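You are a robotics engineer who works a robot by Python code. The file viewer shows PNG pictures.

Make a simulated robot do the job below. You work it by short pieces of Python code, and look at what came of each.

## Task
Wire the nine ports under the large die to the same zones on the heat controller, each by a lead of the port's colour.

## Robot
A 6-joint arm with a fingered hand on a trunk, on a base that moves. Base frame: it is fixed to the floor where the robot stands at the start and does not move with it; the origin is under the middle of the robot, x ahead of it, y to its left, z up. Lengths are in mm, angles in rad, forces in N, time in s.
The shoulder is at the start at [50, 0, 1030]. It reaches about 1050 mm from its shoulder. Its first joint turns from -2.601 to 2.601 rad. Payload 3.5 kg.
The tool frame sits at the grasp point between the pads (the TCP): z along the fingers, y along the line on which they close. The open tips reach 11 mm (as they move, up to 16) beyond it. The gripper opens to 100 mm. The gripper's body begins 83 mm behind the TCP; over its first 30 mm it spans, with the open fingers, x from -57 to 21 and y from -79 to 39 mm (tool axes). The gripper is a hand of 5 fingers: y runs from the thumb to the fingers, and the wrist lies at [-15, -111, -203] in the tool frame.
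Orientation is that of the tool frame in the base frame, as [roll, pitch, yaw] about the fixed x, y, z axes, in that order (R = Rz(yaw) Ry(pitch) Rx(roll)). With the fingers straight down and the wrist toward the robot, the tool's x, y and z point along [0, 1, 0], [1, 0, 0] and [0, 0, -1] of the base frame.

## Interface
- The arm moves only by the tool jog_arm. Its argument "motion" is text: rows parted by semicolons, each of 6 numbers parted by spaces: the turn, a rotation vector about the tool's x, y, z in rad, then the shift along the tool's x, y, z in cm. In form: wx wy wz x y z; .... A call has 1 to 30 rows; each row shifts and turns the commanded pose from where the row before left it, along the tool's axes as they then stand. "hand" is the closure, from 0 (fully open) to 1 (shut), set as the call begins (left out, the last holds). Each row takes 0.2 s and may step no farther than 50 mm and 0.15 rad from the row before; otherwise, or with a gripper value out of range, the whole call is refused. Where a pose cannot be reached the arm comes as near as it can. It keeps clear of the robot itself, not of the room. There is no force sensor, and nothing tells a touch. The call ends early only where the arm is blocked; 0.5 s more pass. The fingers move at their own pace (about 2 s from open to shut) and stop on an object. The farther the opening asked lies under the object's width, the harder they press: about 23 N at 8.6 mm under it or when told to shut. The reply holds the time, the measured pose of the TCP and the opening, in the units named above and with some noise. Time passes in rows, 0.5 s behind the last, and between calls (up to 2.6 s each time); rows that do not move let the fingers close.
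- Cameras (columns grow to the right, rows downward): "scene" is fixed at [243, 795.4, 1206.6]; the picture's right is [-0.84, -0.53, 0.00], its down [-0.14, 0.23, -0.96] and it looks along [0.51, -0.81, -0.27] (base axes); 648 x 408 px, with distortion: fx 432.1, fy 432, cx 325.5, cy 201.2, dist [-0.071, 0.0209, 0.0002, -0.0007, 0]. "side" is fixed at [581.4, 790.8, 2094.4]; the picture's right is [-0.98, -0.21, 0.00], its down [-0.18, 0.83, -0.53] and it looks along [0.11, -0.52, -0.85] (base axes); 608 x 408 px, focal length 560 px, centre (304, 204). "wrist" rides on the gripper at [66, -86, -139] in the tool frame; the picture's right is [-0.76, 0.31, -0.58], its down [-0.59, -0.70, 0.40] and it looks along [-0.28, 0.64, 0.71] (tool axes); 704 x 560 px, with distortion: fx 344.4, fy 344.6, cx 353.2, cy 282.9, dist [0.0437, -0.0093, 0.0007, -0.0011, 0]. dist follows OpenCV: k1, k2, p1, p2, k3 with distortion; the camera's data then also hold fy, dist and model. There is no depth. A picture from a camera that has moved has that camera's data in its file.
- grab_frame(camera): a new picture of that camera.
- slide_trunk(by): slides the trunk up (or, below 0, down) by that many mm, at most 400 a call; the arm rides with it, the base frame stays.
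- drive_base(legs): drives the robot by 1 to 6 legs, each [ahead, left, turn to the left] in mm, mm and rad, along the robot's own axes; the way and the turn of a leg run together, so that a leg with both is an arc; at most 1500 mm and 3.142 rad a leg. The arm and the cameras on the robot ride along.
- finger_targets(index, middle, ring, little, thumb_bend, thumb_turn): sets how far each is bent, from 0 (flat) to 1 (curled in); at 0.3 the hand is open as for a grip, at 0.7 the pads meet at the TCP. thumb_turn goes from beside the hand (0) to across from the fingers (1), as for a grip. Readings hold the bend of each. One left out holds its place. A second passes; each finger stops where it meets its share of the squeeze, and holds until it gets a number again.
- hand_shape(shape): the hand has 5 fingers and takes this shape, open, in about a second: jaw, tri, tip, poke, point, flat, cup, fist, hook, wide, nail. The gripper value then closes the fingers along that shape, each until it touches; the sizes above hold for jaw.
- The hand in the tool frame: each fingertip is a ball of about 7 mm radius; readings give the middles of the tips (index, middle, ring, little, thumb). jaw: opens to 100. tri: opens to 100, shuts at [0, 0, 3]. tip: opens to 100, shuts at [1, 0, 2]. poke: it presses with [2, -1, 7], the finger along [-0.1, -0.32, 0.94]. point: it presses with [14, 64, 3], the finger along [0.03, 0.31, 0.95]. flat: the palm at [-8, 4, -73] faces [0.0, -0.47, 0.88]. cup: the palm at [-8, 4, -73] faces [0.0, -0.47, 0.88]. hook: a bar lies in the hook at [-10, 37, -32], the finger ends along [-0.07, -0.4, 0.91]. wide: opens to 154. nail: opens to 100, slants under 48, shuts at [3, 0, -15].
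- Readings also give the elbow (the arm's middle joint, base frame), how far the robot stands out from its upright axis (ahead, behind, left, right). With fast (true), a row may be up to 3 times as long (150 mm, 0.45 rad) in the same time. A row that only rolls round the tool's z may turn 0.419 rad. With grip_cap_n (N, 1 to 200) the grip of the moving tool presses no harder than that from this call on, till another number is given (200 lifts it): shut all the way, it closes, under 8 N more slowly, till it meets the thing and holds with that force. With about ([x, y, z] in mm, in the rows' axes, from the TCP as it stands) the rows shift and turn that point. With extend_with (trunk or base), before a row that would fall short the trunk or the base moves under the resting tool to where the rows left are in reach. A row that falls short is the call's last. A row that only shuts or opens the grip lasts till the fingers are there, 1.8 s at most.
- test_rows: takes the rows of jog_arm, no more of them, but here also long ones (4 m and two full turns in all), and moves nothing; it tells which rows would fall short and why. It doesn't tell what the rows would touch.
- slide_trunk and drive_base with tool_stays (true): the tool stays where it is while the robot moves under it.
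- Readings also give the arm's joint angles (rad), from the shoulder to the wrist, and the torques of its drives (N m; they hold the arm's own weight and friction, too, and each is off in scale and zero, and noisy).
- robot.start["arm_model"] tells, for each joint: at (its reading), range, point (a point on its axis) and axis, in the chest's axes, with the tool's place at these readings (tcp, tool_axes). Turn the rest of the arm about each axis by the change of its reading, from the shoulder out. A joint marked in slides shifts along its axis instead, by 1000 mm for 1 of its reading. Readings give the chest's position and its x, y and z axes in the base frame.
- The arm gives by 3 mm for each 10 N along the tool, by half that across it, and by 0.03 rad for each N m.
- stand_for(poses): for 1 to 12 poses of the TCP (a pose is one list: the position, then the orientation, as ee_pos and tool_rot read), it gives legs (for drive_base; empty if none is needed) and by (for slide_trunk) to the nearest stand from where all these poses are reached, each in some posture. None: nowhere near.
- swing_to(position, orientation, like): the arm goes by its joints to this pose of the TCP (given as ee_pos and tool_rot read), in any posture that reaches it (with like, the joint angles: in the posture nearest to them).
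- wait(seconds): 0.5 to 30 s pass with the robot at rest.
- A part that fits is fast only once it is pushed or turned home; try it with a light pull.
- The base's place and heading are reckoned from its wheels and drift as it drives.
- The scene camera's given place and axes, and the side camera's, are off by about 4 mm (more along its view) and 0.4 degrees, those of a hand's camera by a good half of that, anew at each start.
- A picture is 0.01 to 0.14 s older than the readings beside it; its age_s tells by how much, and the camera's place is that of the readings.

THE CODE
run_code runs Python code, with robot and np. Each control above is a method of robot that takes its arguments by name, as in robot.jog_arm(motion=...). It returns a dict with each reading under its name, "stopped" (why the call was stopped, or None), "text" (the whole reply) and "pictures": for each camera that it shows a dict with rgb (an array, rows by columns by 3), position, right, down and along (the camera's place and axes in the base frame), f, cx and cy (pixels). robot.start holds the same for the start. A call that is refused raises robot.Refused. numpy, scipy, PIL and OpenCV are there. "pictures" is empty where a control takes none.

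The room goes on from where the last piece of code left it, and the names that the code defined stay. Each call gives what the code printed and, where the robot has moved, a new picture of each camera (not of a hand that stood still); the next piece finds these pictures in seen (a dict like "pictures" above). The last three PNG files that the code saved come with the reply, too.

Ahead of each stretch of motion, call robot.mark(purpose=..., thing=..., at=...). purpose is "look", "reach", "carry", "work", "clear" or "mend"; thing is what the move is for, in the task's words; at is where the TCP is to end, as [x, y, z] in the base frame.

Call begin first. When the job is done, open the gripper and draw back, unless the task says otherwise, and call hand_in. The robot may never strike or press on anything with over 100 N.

Request:
begin()

```text
The code runs in /workdir/runs/start0.
time_s: 0.0
ee_pos: [456.6, 348.0, 1220.2]
tool_rot: [3.139, 0.001, 1.571]
width: 100.0
shape: jaw
bend: [0.3, 0.3, 0.3, 0.3, 0.3, 0.98]
fingertips: [[6.0, 54.9, 0.0], [-11.2, 56.9, 3.8], [-27.6, 57.6, -0.4], [-43.0, 52.9, -21.7], [0.5, -57.1, 2.6]]
joint angles: [-0.838, 2.295, 0.0, 0.113, -0.476, -1.801, 0.609]
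joint torques: [-0.05, 19.17, -1.76, 21.48, -0.53, 0.19, -0.17]
elbow: [294.1, 276.2, 1360.0]
trunk travel left (down, up): [-525.0, 185.0]
robot x, y, heading: [-1.3, 1.4, 0.0]
stands out: [528.0, 310.0, 432.0, 310.0]
chest position: [-1.0, 1.6, 1030.1]
chest axes: [[1.0, 0.0, 0.0012], [0.0, 1.0, -0.0014], [-0.0012, 0.0014, 1.0]]
at 0 s; pictures: scene, wrist, side
```

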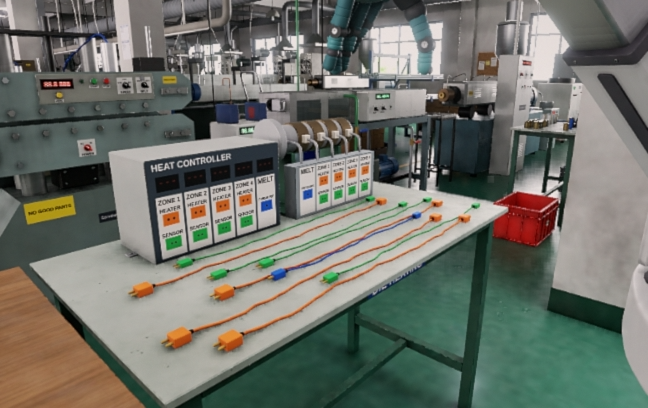

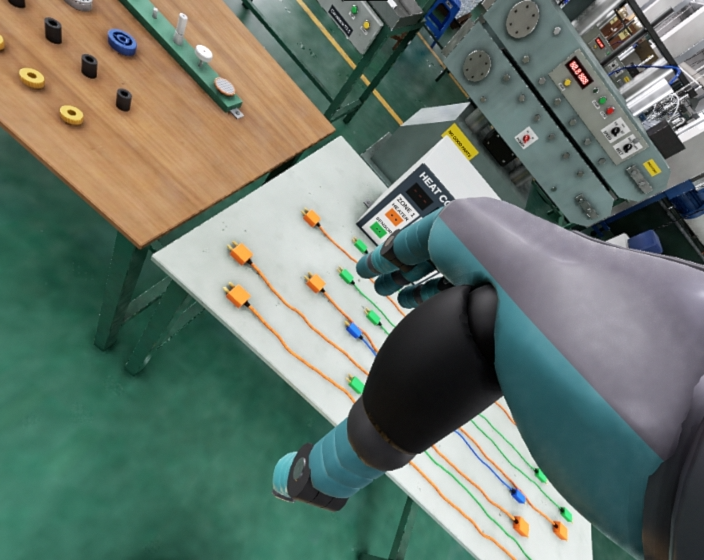

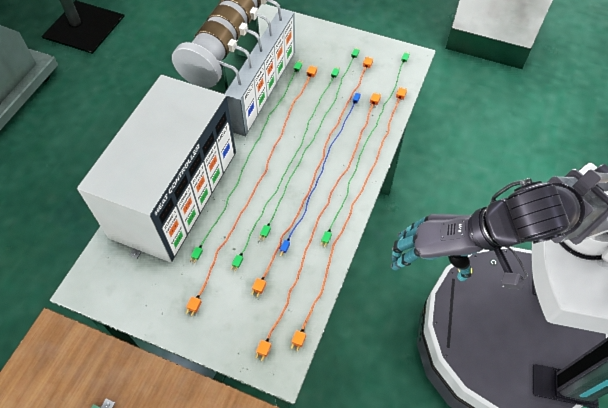

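```python
import numpy as np, cv2, json
from PIL import Image
S=robot.start
for k,v in S.items():
    if k not in('pictures',): print(k, ':', v)
for c,p in S['pictures'].items():
    print(c,{k:(v if k!='rgb' else v.shape) for k,v in p.items()})
def crop(p,box,s,name):
    im=p['rgb'] if isinstance(p,dict) else p
    x0,y0,x1,y1=box
    I=Image.fromarray(im[y0:y1,x0:x1]).resize(((x1-x0)*s,(y1-y0)*s),Image.LANCZOS)
    I.save(name)
P=S['pictures']
crop(P['scene'],(100,100,400,280),5,'a.png')
crop(P['side'],(40,0,450,408),3,'b.png')
crop(P['scene'],(100,180,520,380),4,'c.png')
```

```text
stopped : None
text : time_s: 0.0
ee_pos: [456.6, 348.0, 1220.2]
tool_rot: [3.139, 0.001, 1.571]
width: 100.0
shape: jaw
bend: [0.3, 0.3, 0.3, 0.3, 0.3, 0.98]
fingertips: [[6.0, 54.9, 0.0], [-11.2, 56.9, 3.8], [-27.6, 57.6, -0.4], [-43.0, 52.9, -21.7], [0.5, -57.1, 2.6]]
joint angles: [-0.838, 2.295, 0.0, 0.113, -0.476, -1.801, 0.609]
joint torques: [-0.05, 19.17, -1.76, 21.48, -0.53, 0.19, -0.17]
elbow: [294.1, 276.2, 1360.0]
trunk travel left (down, up): [-525.0, 185.0]
robot x, y, heading: [-1.3, 1.4, 0.0]
stands out: [528.0, 310.0, 432.0, 310.0]
chest position: [-1.0, 1.6, 1030.1]
chest axes: [[1.0, 0.0, 0.0012], [0.0, 1.0, -0.0014], [-0.0012, 0.0014, 1.0]]
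time_s : 0.0
ee_pos : [456.6, 348.0, 1220.2]
tool_rot : [3.139, 0.001, 1.571]
width : 100.0
shape : jaw
bend : [0.3, 0.3, 0.3, 0.3, 0.3, 0.98]
fingertips : [[6.0, 54.9, 0.0], [-11.2, 56.9, 3.8], [-27.6, 57.6, -0.4], [-43.0, 52.9, -21.7], [0.5, -57.1, 2.6]]
joint angles : [-0.838, 2.295, 0.0, 0.113, -0.476, -1.801, 0.609]
joint torques : [-0.05, 19.17, -1.76, 21.48, -0.53, 0.19, -0.17]
elbow : [294.1, 276.2, 1360.0]
trunk travel left (down, up) : [-525.0, 185.0]
robot x, y, heading : [-1.3, 1.4, 0.0]
stands out : [528.0, 310.0, 432.0, 310.0]
chest position : [-1.0, 1.6, 1030.1]
chest axes : [[1.0, 0.0, 0.0012], [0.0, 1.0, -0.0014], [-0.0012, 0.0014, 1.0]]
arm_model : {'at': [-0.83828, 2.29546, 0.0, 0.1138, -0.477, -1.80083, 0.60895], 'range': [[-2.56563, 2.56563], [0.66323, 2.40855], [0.0, 0.0], [0.0, 0.33161], [-2.86234, 2.86234], [-2.00713, 2.00713], [-3.00197, 3.00197]], 'point': [[51.0, -1.3, -129.8], [51.2, -1.4, 0.2], [231.7, 198.6, 239.0], [298.8, 273.0, 327.7], [298.8, 273.0, 327.7], [349.0, 328.6, 394.0], [388.0, 328.7, 342.0]], 'axis': [[-0.0012, 0.0014, -1.0], [0.7435, -0.6687, -0.0018], [0.0, 0.0, 0.0], [0.5015, 0.5557, 0.6631], [0.5015, 0.5557, 0.6631], [0.4574, -0.8209, 0.3421], [0.6007, 0.0015, -0.7995]], 'slides': [False, False, False, True, False, False, False], 'tcp': [459.9, 344.0, 190.9], 'tool_axes': [[0.0, 1.0, 0.0019], [1.0, 0.0, -0.0014], [-0.0014, 0.0019, -1.0]]}
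scene {'position': array([ 243. ,  795.4, 1206.6]), 'right': array([-0.845 , -0.5347,  0.    ]), 'down': array([-0.1446,  0.2284, -0.9628]), 'along': array([ 0.5148, -0.8135, -0.2704]), 'f': 432.1, 'cx': 325.5, 'cy': 201.2, 'fy': 432.0, 'dist': array([-0.071 ,  0.0209,  0.0002, -0.0007,  0.    ]), 'model': 'radial', 'age_s': 0.106, 'rgb': (408, 648, 3)}
wrist {'position': array([ 370.2,  410.7, 1358.4]), 'right': array([ 0.3071, -0.7569,  0.577 ]), 'down': array([-0.7023, -0.5894, -0.3992]), 'along': array([ 0.6422, -0.2827, -0.7125]), 'f': 344.4, 'cx': 353.2, 'cy': 282.9, 'fy': 344.6, 'dist': array([ 0.0437, -0.0093,  0.0007, -0.0011,  0.    ]), 'model': 'radial', 'age_s': 0.051, 'rgb': (560, 704, 3)}
side {'position': array([ 581.4,  790.8, 2094.4]), 'right': array([-0.9784, -0.2068,  0.    ]), 'down': array([-0.1758,  0.8315, -0.527 ]), 'along': array([ 0.109 , -0.5156, -0.8498]), 'f': 560.5, 'cx': 304.0, 'cy': 204.0, 'age_s': 0.074, 'rgb': (408, 608, 3)}
at 0 s; pictures: a.png, b.png, c.png
```

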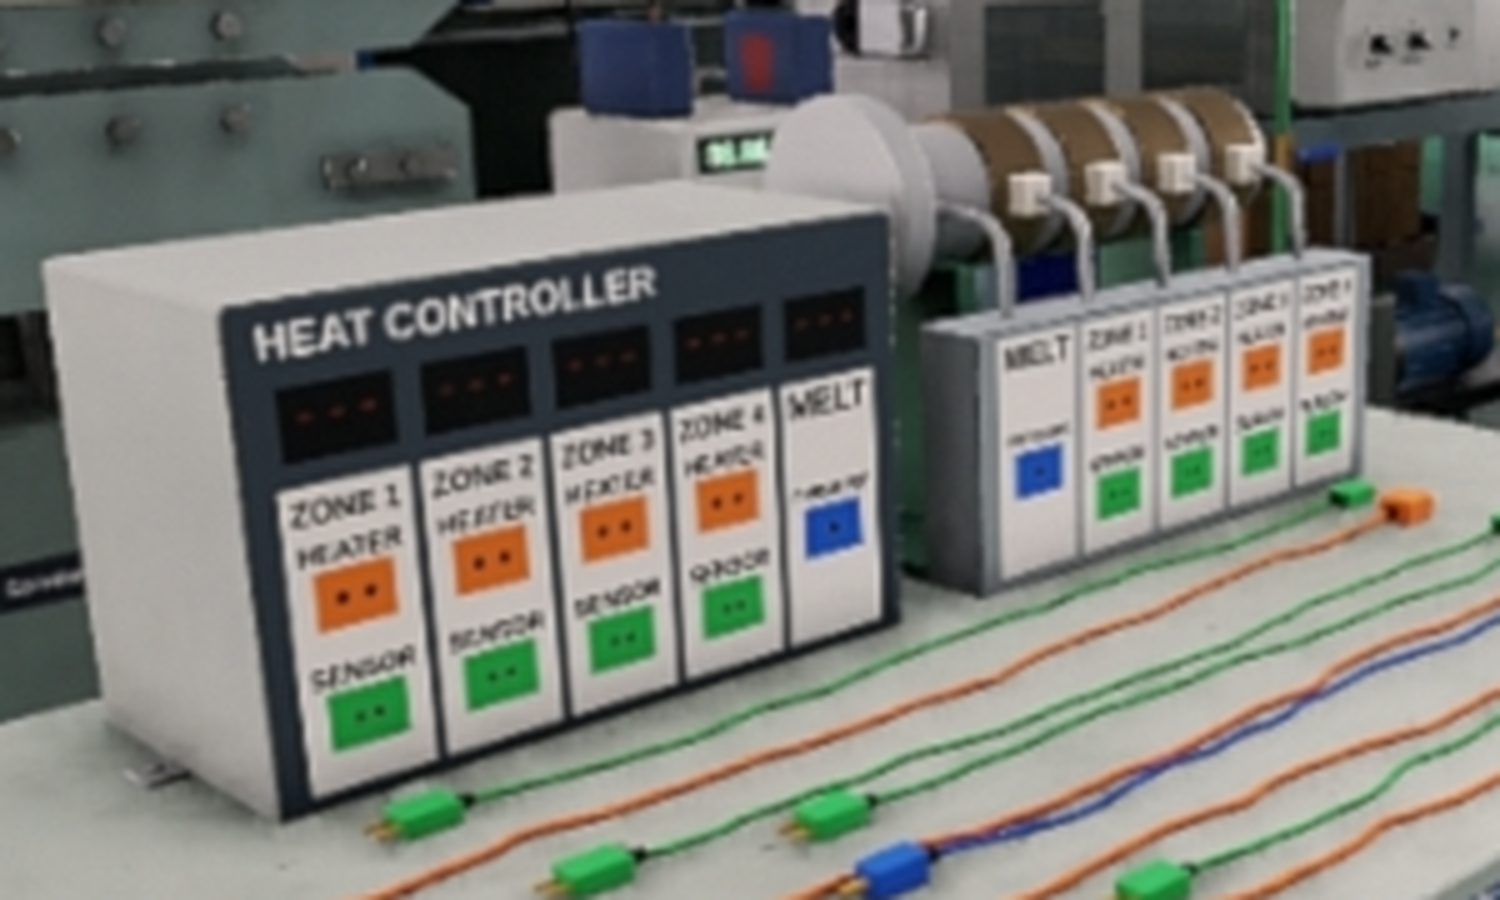

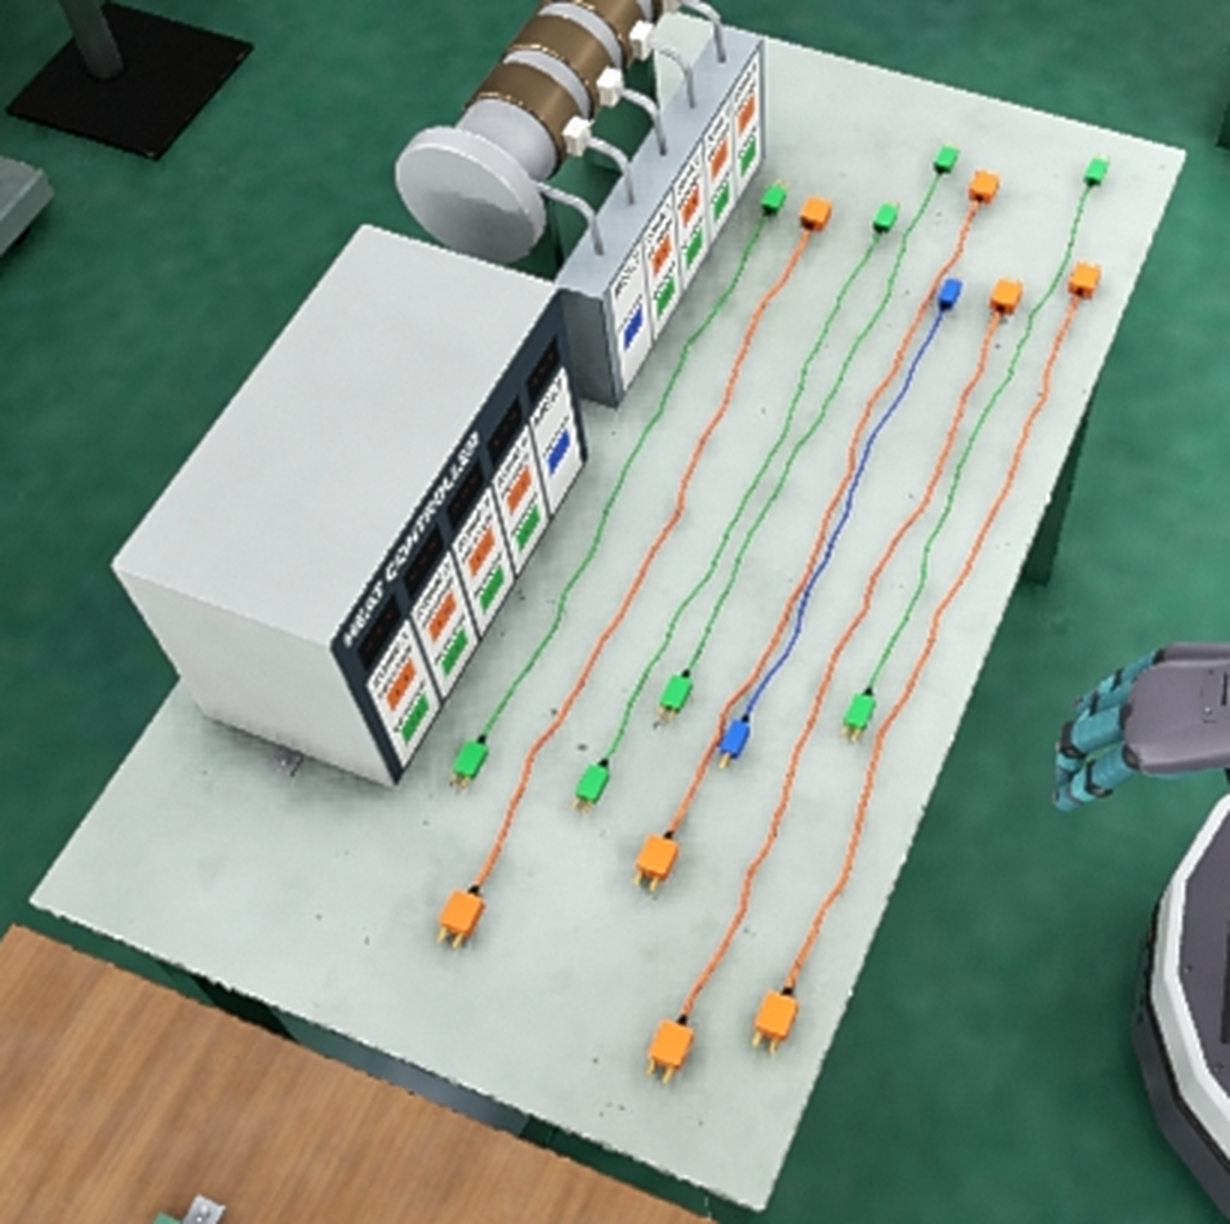

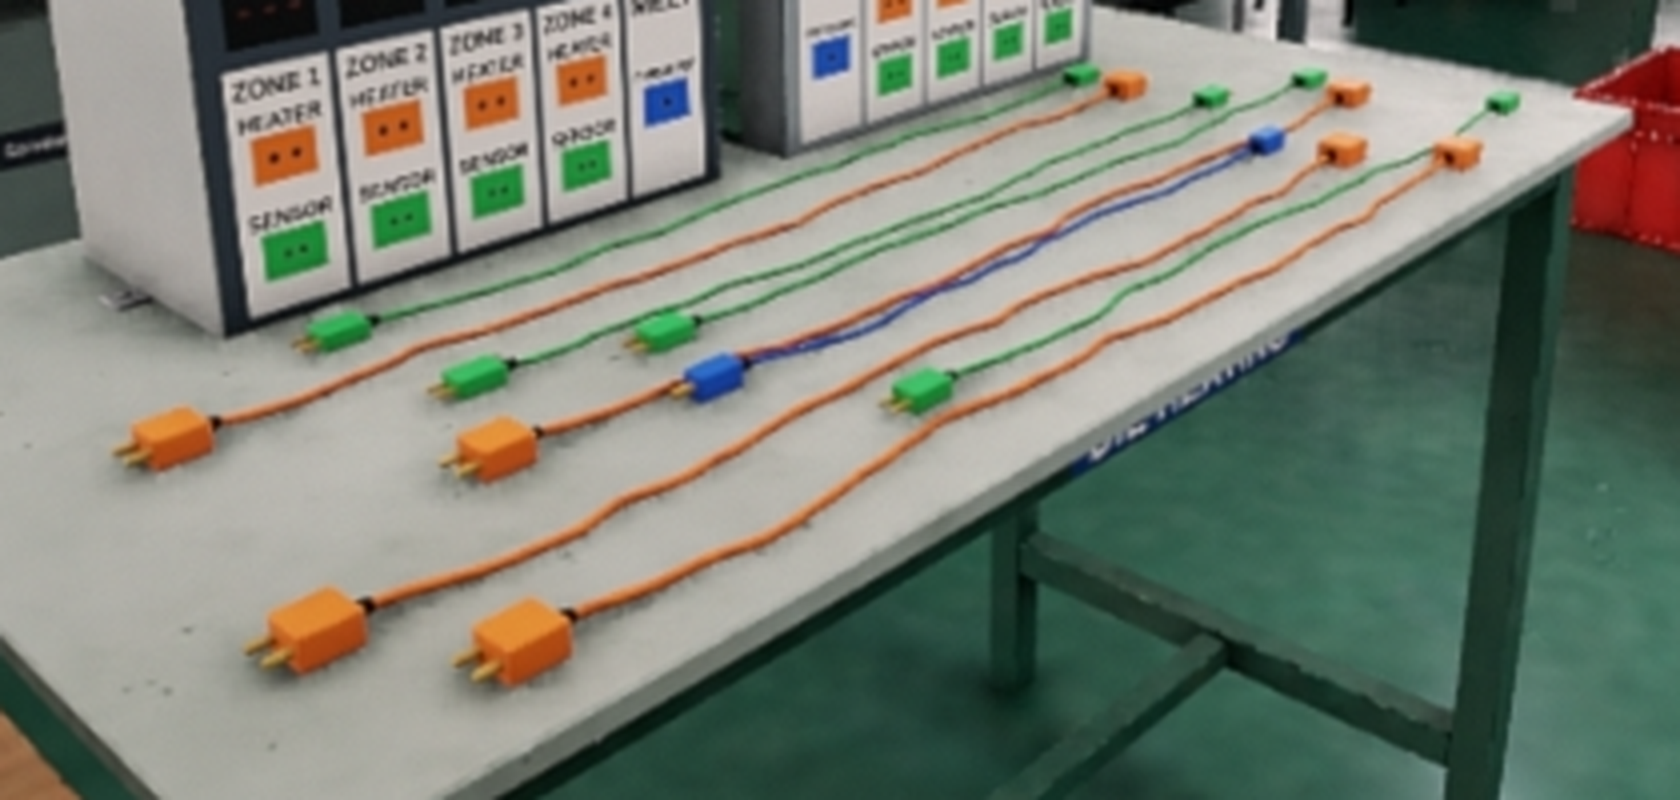

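```python
def avg(cam,n=6):
    fs=[robot.grab_frame(camera=cam)['pictures'][cam] for i in range(n)]
    p=dict(fs[-1]); p['rgb']=np.mean([f['rgb'].astype(float) for f in fs],0).round().astype(np.uint8)
    return p
A={c:avg(c) for c in ('scene','side','wrist')}
def proj(p,X):
    X=np.atleast_2d(np.array(X,float))-np.array(p['position'])
    z=X@np.array(p['along']); x=X@np.array(p['right'])/z; y=X@np.array(p['down'])/z
    if 'dist' in p and p['dist'] is not None:
        k1,k2,p1,p2,k3=p['dist']; r2=x*x+y*y; f=1+k1*r2+k2*r2**2+k3*r2**3
        x,y=x*f+2*p1*x*y+p2*(r2+2*x*x), y*f+p1*(r2+2*y*y)+2*p2*x*y
    return np.stack([p['cx']+p['f']*x,p['cy']+p.get('fy',p['f'])*y],1)
def ray(p,uv):
    K=np.array([[p['f'],0,p['cx']],[0,p.get('fy',p['f']),p['cy']],[0,0,1]])
    d=np.array(p['dist']) if 'dist' in p else np.zeros(5)
    x,y=cv2.undistortPointsIter(np.array([[uv]],float),K,d,None,None,(3,50,1e-10))[0,0]
    v=np.array(p['along'])+x*np.array(p['right'])+y*np.array(p['down'])
    return np.array(p['position'],float),v/np.linalg.norm(v)
def tri(*obs):
    M=np.zeros((3,3));b=np.zeros(3);R=[]
    for p,uv in obs:
        o,v=ray(p,uv);Q=np.eye(3)-np.outer(v,v);M+=Q;b+=Q@o;R.append((o,Q))
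    X=np.linalg.solve(M,b)
    return X,[round(float(np.linalg.norm(Q@(X-o))),1) for o,Q in R]
def onz(p,uv,z):
    o,v=ray(p,uv);return o+v*(z-o[2])/v[2]
def onplane(p,uv,P0,n):
    o,v=ray(p,uv);return o+v*((P0-o)@n)/(v@n)
def gcrop(p,box,s,name,step=10,pts=None):
    from PIL import ImageDraw
    im=p['rgb'] if isinstance(p,dict) else p
    x0,y0,x1,y1=[int(b) for b in box]
    I=Image.fromarray(im).crop((x0,y0,x1,y1)).resize(((x1-x0)*s,(y1-y0)*s),Image.BICUBIC)
    D=ImageDraw.Draw(I)
    if step:
      for x in range(-(-x0//step)*step,x1,step):
        X=(x-x0+.5)*s;D.line([(X,0),(X,8)],fill='yellow');D.text((X+2,8),str(x),fill='yellow')
      for y in range(-(-y0//step)*step,y1,step):
        Y=(y-y0+.5)*s;D.line([(0,Y),(8,Y)],fill='yellow');D.text((10,Y-5),str(y),fill='yellow')
    if pts is not None:
        for u,v in pts:
            X=(u-x0+.5)*s;Y=(v-y0+.5)*s
            D.ellipse([X-2,Y-2,X+2,Y+2],fill='magenta')
    if name: I.save(name)
    return I
gcrop(A['scene'],(275,140,385,225),12,'a.png')
gcrop(A['scene'],(140,150,290,275),9,'b.png')
gcrop(A['side'],(140,10,310,270),5,'c.png')
print(robot.wait.__doc__)
```

```text
None
at 0 s; pictures: a.png, b.png, c.png
```

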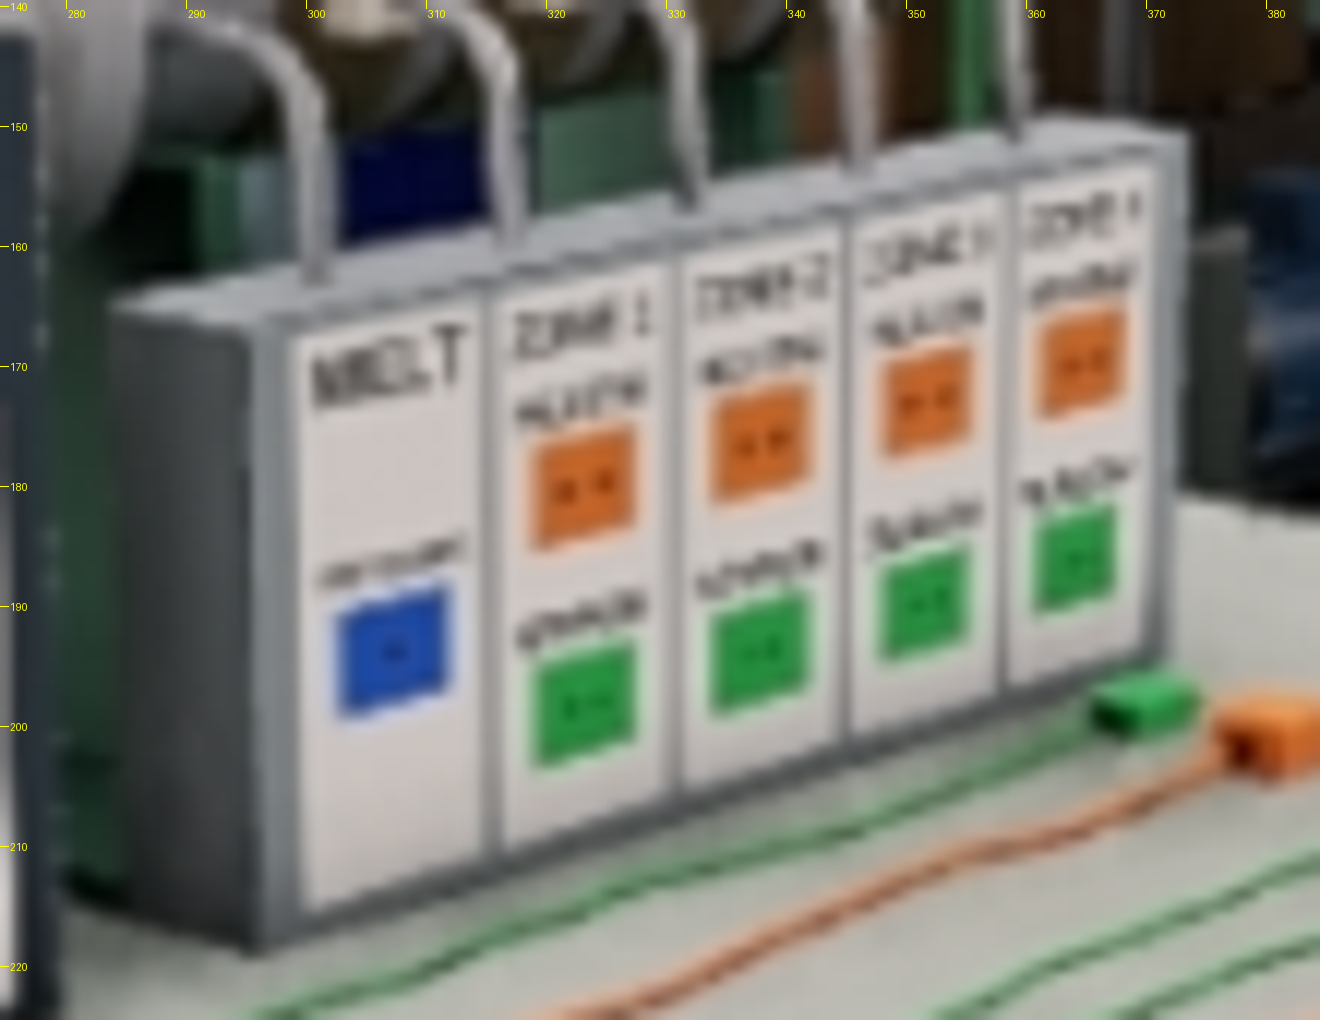

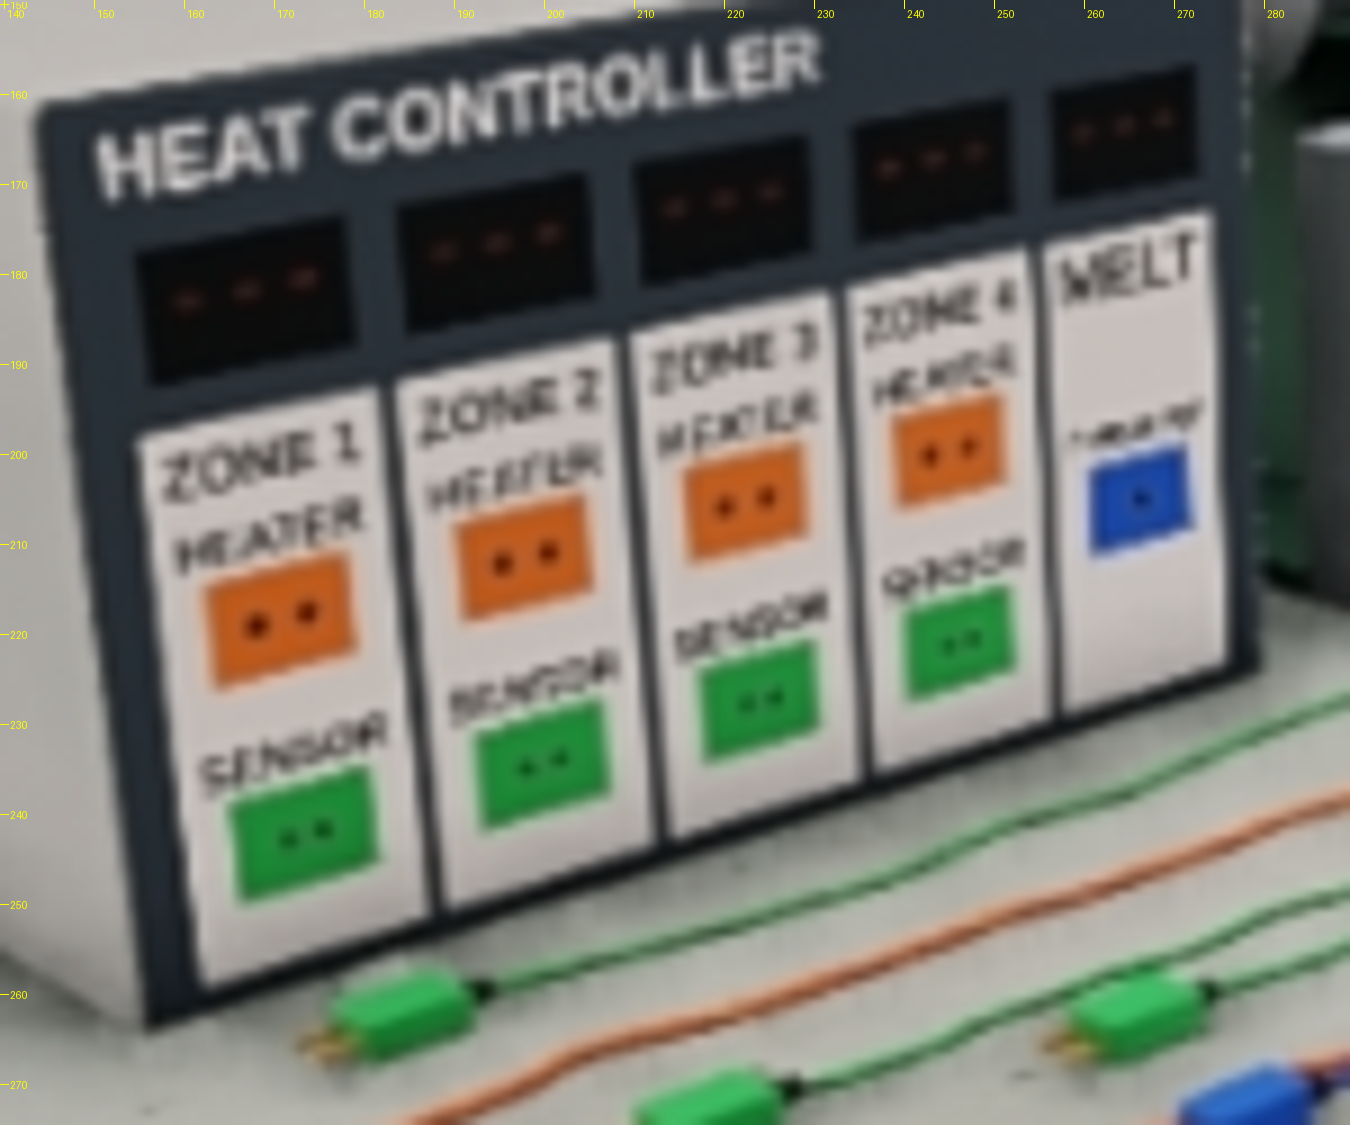

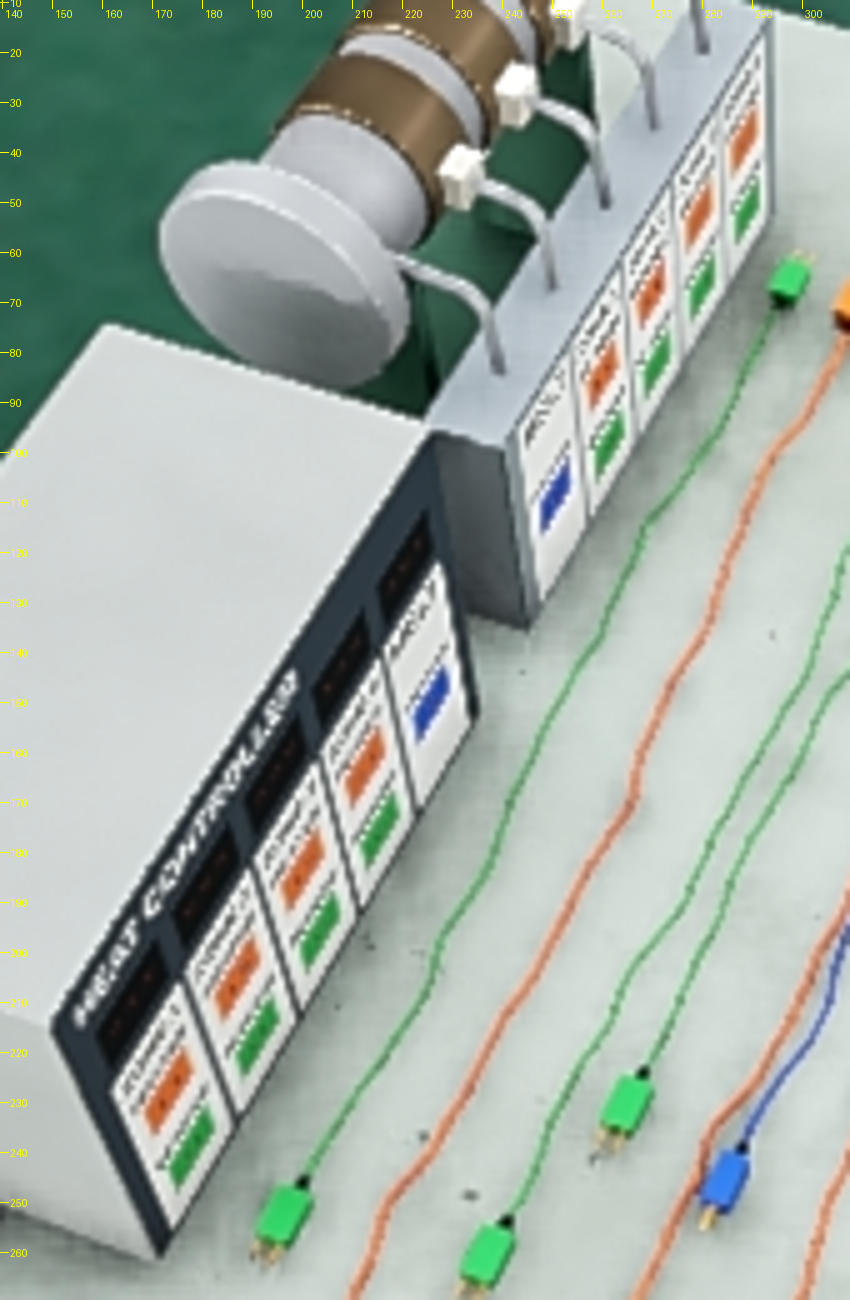

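```python
from scipy import ndimage as ndi
def cmask(rgb,col):
    f=rgb.astype(float);r,g,b=f[...,0],f[...,1],f[...,2]
    if col=='o': return (r-b>75)&(r-g>40)&(g-b>15)
    if col=='g': return (g-r>55)&(g-b>35)
    if col=='b': return (b-r>60)&(b-g>35)
def blobs(p,col,op=3,mn=12):
    m=cmask(p['rgb'],col)
    if op: m=ndi.binary_opening(ndi.binary_fill_holes(m),np.ones((op,op)))
    l,n=ndi.label(m);out=[]
    for i in range(1,n+1):
        yy,xx=np.nonzero(l==i)
        if len(xx)>=mn: out.append((round(xx.mean(),1),round(yy.mean(),1),len(xx)))
    return out
for c in ('scene','side','wrist'):
    for col in 'ogb':
        print(c,col,[tuple(map(float,b)) for b in blobs(A[c],col) if b[2]<900])
```

```text
scene o [(364.7, 169.5, 55.0), (351.7, 172.9, 61.0), (337.9, 176.4, 75.0), (323.0, 180.0, 75.0), (245.0, 199.5, 133.0), (380.6, 200.8, 62.0), (222.5, 205.2, 152.0), (436.2, 203.1, 60.0), (197.9, 211.4, 171.0), (170.6, 218.4, 192.0), (435.0, 217.3, 85.0), (463.5, 218.0, 78.0), (8.0, 276.1, 198.0), (16.0, 289.3, 448.0), (142.5, 288.9, 234.0), (223.7, 291.6, 240.0), (26.5, 305.0, 12.0), (242.0, 313.0, 23.0), (286.5, 315.5, 18.0), (213.1, 323.7, 116.0), (52.0, 330.8, 523.0), (276.0, 319.5, 16.0), (256.1, 328.1, 61.0), (19.8, 328.5, 70.0), (178.7, 336.7, 377.0), (230.0, 339.7, 392.0), (10.8, 351.1, 266.0)]
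scene g [(364.3, 185.9, 37.0), (351.6, 189.7, 43.0), (337.7, 193.9, 58.0), (323.4, 198.0, 60.0), (370.5, 198.0, 26.0), (427.5, 199.0, 12.0), (403.0, 203.5, 20.0), (476.0, 205.0, 15.0), (245.9, 220.8, 102.0), (223.8, 227.3, 125.0), (199.6, 234.4, 140.0), (173.3, 242.1, 160.0), (266.1, 261.6, 108.0), (184.7, 261.9, 94.0), (218.9, 273.3, 107.0), (330.7, 276.4, 102.0)]
scene b [(307.1, 193.7, 76.0), (266.0, 205.0, 102.0), (417.0, 214.5, 34.0), (278.5, 273.6, 115.0)]
side o [(288.1, 38.0, 24.0), (279.1, 53.0, 24.0), (367.4, 62.2, 85.0), (269.9, 67.9, 25.0), (311.8, 70.4, 78.0), (260.0, 84.1, 26.0), (400.7, 93.2, 90.0), (374.7, 98.6, 93.0), (212.8, 162.4, 41.0), (200.0, 183.5, 48.0), (187.0, 205.0, 53.0), (173.2, 227.7, 63.0), (258.7, 285.5, 155.0), (193.5, 304.0, 164.0), (298.4, 338.4, 172.0), (263.4, 347.9, 177.0), (90.1, 397.3, 73.0)]
side g [(355.0, 52.1, 44.0), (405.0, 56.1, 44.0), (297.5, 65.4, 53.0), (334.8, 71.7, 53.0), (215.5, 175.5, 28.0), (203.8, 195.4, 37.0), (191.0, 217.0, 40.0), (265.0, 230.1, 91.0), (326.1, 236.5, 95.0), (177.7, 239.2, 44.0), (196.3, 252.4, 99.0), (237.2, 260.4, 100.0)]
side b [(356.4, 96.8, 54.0), (250.5, 108.6, 29.0), (225.9, 149.9, 43.0), (285.0, 245.3, 83.0)]
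wrist o [(36.4, 14.5, 69.0), (89.5, 26.8, 591.0), (1.9, 45.0, 20.0), (116.9, 61.2, 174.0), (161.4, 58.1, 34.0), (30.8, 83.3, 71.0), (281.2, 84.7, 35.0), (292.8, 92.1, 72.0), (267.4, 100.0, 25.0), (17.0, 107.8, 117.0), (32.6, 109.8, 20.0), (318.1, 122.9, 230.0), (296.4, 124.2, 59.0), (298.7, 137.3, 125.0), (304.3, 132.4, 21.0), (280.9, 143.0, 22.0), (273.6, 144.6, 31.0), (48.0, 158.3, 218.0), (252.6, 147.4, 15.0), (207.4, 153.9, 67.0), (255.0, 157.0, 15.0), (239.0, 162.9, 59.0), (202.4, 170.0, 222.0), (68.0, 174.5, 75.0), (249.6, 175.5, 52.0), (219.3, 177.6, 35.0), (229.6, 178.6, 38.0), (104.5, 202.5, 530.0), (94.0, 186.1, 22.0), (181.8, 210.0, 880.0), (127.1, 202.0, 125.0), (145.5, 205.5, 72.0), (393.5, 216.7, 166.0), (311.3, 217.7, 174.0), (136.5, 235.6, 147.0), (150.0, 235.5, 16.0), (240.8, 253.6, 284.0), (315.3, 283.0, 212.0), (237.6, 295.6, 324.0), (253.5, 310.5, 44.0), (263.0, 321.0, 29.0), (271.5, 329.5, 14.0), (282.0, 341.5, 18.0), (520.5, 525.6, 239.0), (560.0, 529.9, 187.0), (488.0, 537.0, 23.0)]
wrist g [(353.6, 9.5, 22.0), (602.1, 100.1, 21.0), (378.0, 229.6, 142.0), (360.7, 245.4, 100.0), (346.4, 275.7, 123.0), (373.3, 317.4, 121.0), (356.8, 385.1, 178.0), (541.0, 475.8, 96.0), (566.9, 514.6, 96.0)]
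wrist b [(445.1, 18.8, 295.0), (122.0, 39.8, 359.0), (678.0, 71.0, 15.0), (353.8, 330.4, 137.0), (518.4, 496.4, 117.0)]
at 0 s; pictures: none, as the robot has not moved
```

```python
np.set_printoptions(precision=1,suppress=True,linewidth=160)
sc,sd,wr=A['scene'],A['side'],A['wrist']
pairs={
'CH1':((170.6,218.4),(173.2,227.7),(393.5,216.7)),'CH2':((197.9,211.4),(187,205)),'CH3':((222.5,205.2),(200,183.5)),'CH4':((245,199.5),(212.8,162.4)),
'CS1':((173.3,242.1),(177.7,239.2),(378,229.6)),'CS2':((199.6,234.4),(191,217)),'CS3':((223.8,227.3),(203.8,195.4)),'CS4':((245.9,220.8),(215.5,175.5)),'CM':((266,205),(225.9,149.9)),
'DH1':((323,180),(260,84.1)),'DH2':((337.9,176.4),(269.9,67.9)),'DH3':((351.7,172.9),(279.1,53)),'DH4':((364.7,169.5),(288.1,38)),
'DS1':((323.4,198),(261.3,98.8)),'DS2':((337.7,193.9),(270.7,82.3)),'DS3':((351.6,189.7),(279.9,66.3)),'DS4':((364.3,185.9),(288.9,51.5)),'DM':((307.1,193.7),(250.5,108.6)),
'g1L':((184.7,261.9),(196.3,252.4),(360.7,245.4)),'o1L':((142.5,288.9),(193.5,304),(311.3,217.7)),'g2L':((218.9,273.3),(237.2,260.4),(346.4,275.7)),'g3L':((266.1,261.6),(265,230.1),(373.3,317.4)),
'o2L':((223.7,291.6),(258.7,285.5),(315.3,283)),'bL':((278.5,273.6),(285,245.3),(353.8,330.4)),'o3L':((178.7,336.7),(263.4,347.9),(240.8,253.6)),'g4L':((330.7,276.4),(326.1,236.5),(356.8,385.1)),'o4L':((230,339.7),(298.4,338.4),(237.6,295.6)),
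'g1R':((370.5,198),(297.5,65.4)),'o1R':((380.6,200.8),(311.8,70.4)),'g2R':((403,203.5),(334.8,71.7),(541,475.8)),'g3R':((427.5,199),(355,52.1),(566.9,514.6)),'o2R':((436.2,203.1),(367.4,62.2),(560,529.9)),'bR':((417,214.5),(356.4,96.8),(518.4,496.4)),'o3R':((435,217.3),(374.7,98.6),(520.5,525.6)),'g4R':((476,205),(405,56.1)),'o4R':((463.5,218),(400.7,93.2))}
T0={}
for k,v in pairs.items():
    X,e=tri(*zip((sc,sd,wr),v));T0[k]=X
    print(k,X,e, tri(*zip((sc,sd),v))[0] if len(v)>2 else '')
for n,v in {'cornerNL':((163,404),(294.5,402.5),(153,255)),'cornerFL':((30,263),(50.5,300),(341,137)),'cornerNR':((508,208),(434.5,50)),'ctrlBL':((156,263.5),(171.5,261)),'ctrlTL':((143.5,161),(150.5,215)),'ctrlTR':((277,142.5),(226.5,95.5)),'ctrlBR':((279,224),(235.5,152.5)),'dieBL':((296,218.7),(245,135.3)),'dieTL':((295,166.5),(241,99)),'dieTR':((373,150.5),(294,14))}.items():
    print(n,*tri(*zip((sc,sd,wr),v)))
```

```text
CH1 [1030.6  202.   903.3] [4.3, 1.7, 5.5] [1030.7  203.4  907.7]
CH2 [1017.8  134.8  908.5] [0.5, 0.5] 
CH3 [1005.5   66.6  908.9] [0.4, 0.4] 
CH4 [993.2  -2.8 909.5] [1.2, 1.2] 
CS1 [1030.   202.1  845.8] [4.5, 1.7, 5.9] [1030.1  203.9  850.6]
CS2 [1017.5  135.6  851.1] [0.6, 0.6] 
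CS3 [1005.3   66.2  851.3] [1.3, 1.3] 
CS4 [993.3  -1.5 851.7] [0.9, 0.9] 
CM [980.8 -70.2 880. ] [1.1, 1.1] 
DH1 [ 941.  -295.6  910.9] [1.3, 1.3] 
DH2 [ 928.5 -363.9  910.9] [1.2, 1.2] 
DH3 [ 915.5 -429.2  911.9] [0.3, 0.3] 
DH4 [ 902.9 -496.8  913. ] [0.1, 0.1] 
DS1 [ 939.1 -292.5  854.2] [0.1, 0.1] 
DS2 [ 928.4 -362.5  853.5] [0.8, 0.8] 
DS3 [ 916.4 -432.9  854. ] [0.7, 0.7] 
DS4 [ 903.5 -500.2  855. ] [0.9, 0.9] 
DM [ 952.9 -225.8  881.1] [1.0, 1.0] 
g1L [983.  213.  811.9] [4.2, 2.1, 6.0] [983.8 214.1 816.2]
o1L [946.5 348.6 813.5] [3.8, 2.1, 5.5] [947.6 349.2 817.2]
g2L [874.4 213.8 812.5] [3.8, 2.3, 5.8] [875.9 214.3 816.1]
g3L [826.3 115.2 813.8] [4.9, 2.8, 7.2] [828.3 116.3 818.1]
o2L [803.8 269.6 814.4] [3.8, 2.2, 5.7] [805.5 270.2 817.8]
bL [765.4 148.6 814.2] [4.0, 2.8, 6.2] [767.7 148.6 817.2]
o3L [754.5 418.6 814.4] [3.3, 2.1, 5.0] [756.3 418.8 817. ]
g4L [666.5 101.1 814.2] [3.8, 2.9, 6.4] [669.2 101.  816.7]
o4L [679.8 379.9 815. ] [3.3, 2.2, 5.1] [681.9 380.2 817.3]
g1R [ 871.2 -482.7  820.1] [0.4, 0.4] 
o1R [ 824.  -467.5  821.5] [1.7, 1.7] 
g2R [ 749.1 -482.8  814.3] [5.7, 3.4, 8.8] [ 751.4 -480.   819.7]
g3R [ 701.2 -582.6  813.7] [5.4, 3.3, 8.4] [ 703.4 -580.   818.8]
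o2R [ 655.8 -542.2  816.4] [5.9, 3.1, 8.6] [ 658.5 -539.9  821.2]
bR [ 666.1 -390.5  815.6] [5.2, 3.6, 8.5] [ 668.7 -389.6  820.2]
o3R [ 611.1 -394.5  815.9] [5.0, 3.3, 7.9] [ 613.8 -393.8  819.8]
g4R [ 544.  -595.4  818.6] [0.2, 0.2] 
o4R [ 539.7 -431.5  820.1] [1.2, 1.2] 
cornerNL [660.4 521.  804.7] [4.4, 1.0, 3.9]
cornerFL [1297.2  404.4  801.2] [5.8, 2.3, 6.9]
cornerNR [ 453.2 -654.5  807.9] [0.4, 0.4]
ctrlBL [1039.4  248.8  811.9] [0.6, 0.6]
ctrlTL [1036.9  252.1 1046.2] [0.8, 0.8]
ctrlTR [ 972.9 -116.8 1045.3] [1.7, 1.7]
ctrlBR [ 972.8 -113.5  814.6] [0.9, 0.9]
dieBL [ 962.7 -180.5  813.6] [0.5, 0.5]
dieTL [ 959.2 -177.5  970.8] [1.5, 1.5]
dieTR [ 891.8 -534.2  974.2] [0.2, 0.2]
at 0 s; pictures: none, as the robot has not moved
```

```python
print(proj(sd,wr['position']),proj(sd,S['ee_pos']),proj(sc,wr['position']))
gcrop(sd,(380,160,608,320),6,'a.png',pts=np.r_[proj(sd,wr['position']),proj(sd,S['ee_pos']),proj(sd,[348,330,1424])])
gcrop(wr,(215,195,405,405),6,'b.png')
gcrop(sc,(155,250,345,360),8,'c.png')
```

```text
[[504.2 280.5]] [[429.1 271. ]] [[ 446.3 -109.7]]
at 0 s; pictures: a.png, b.png, c.png
```

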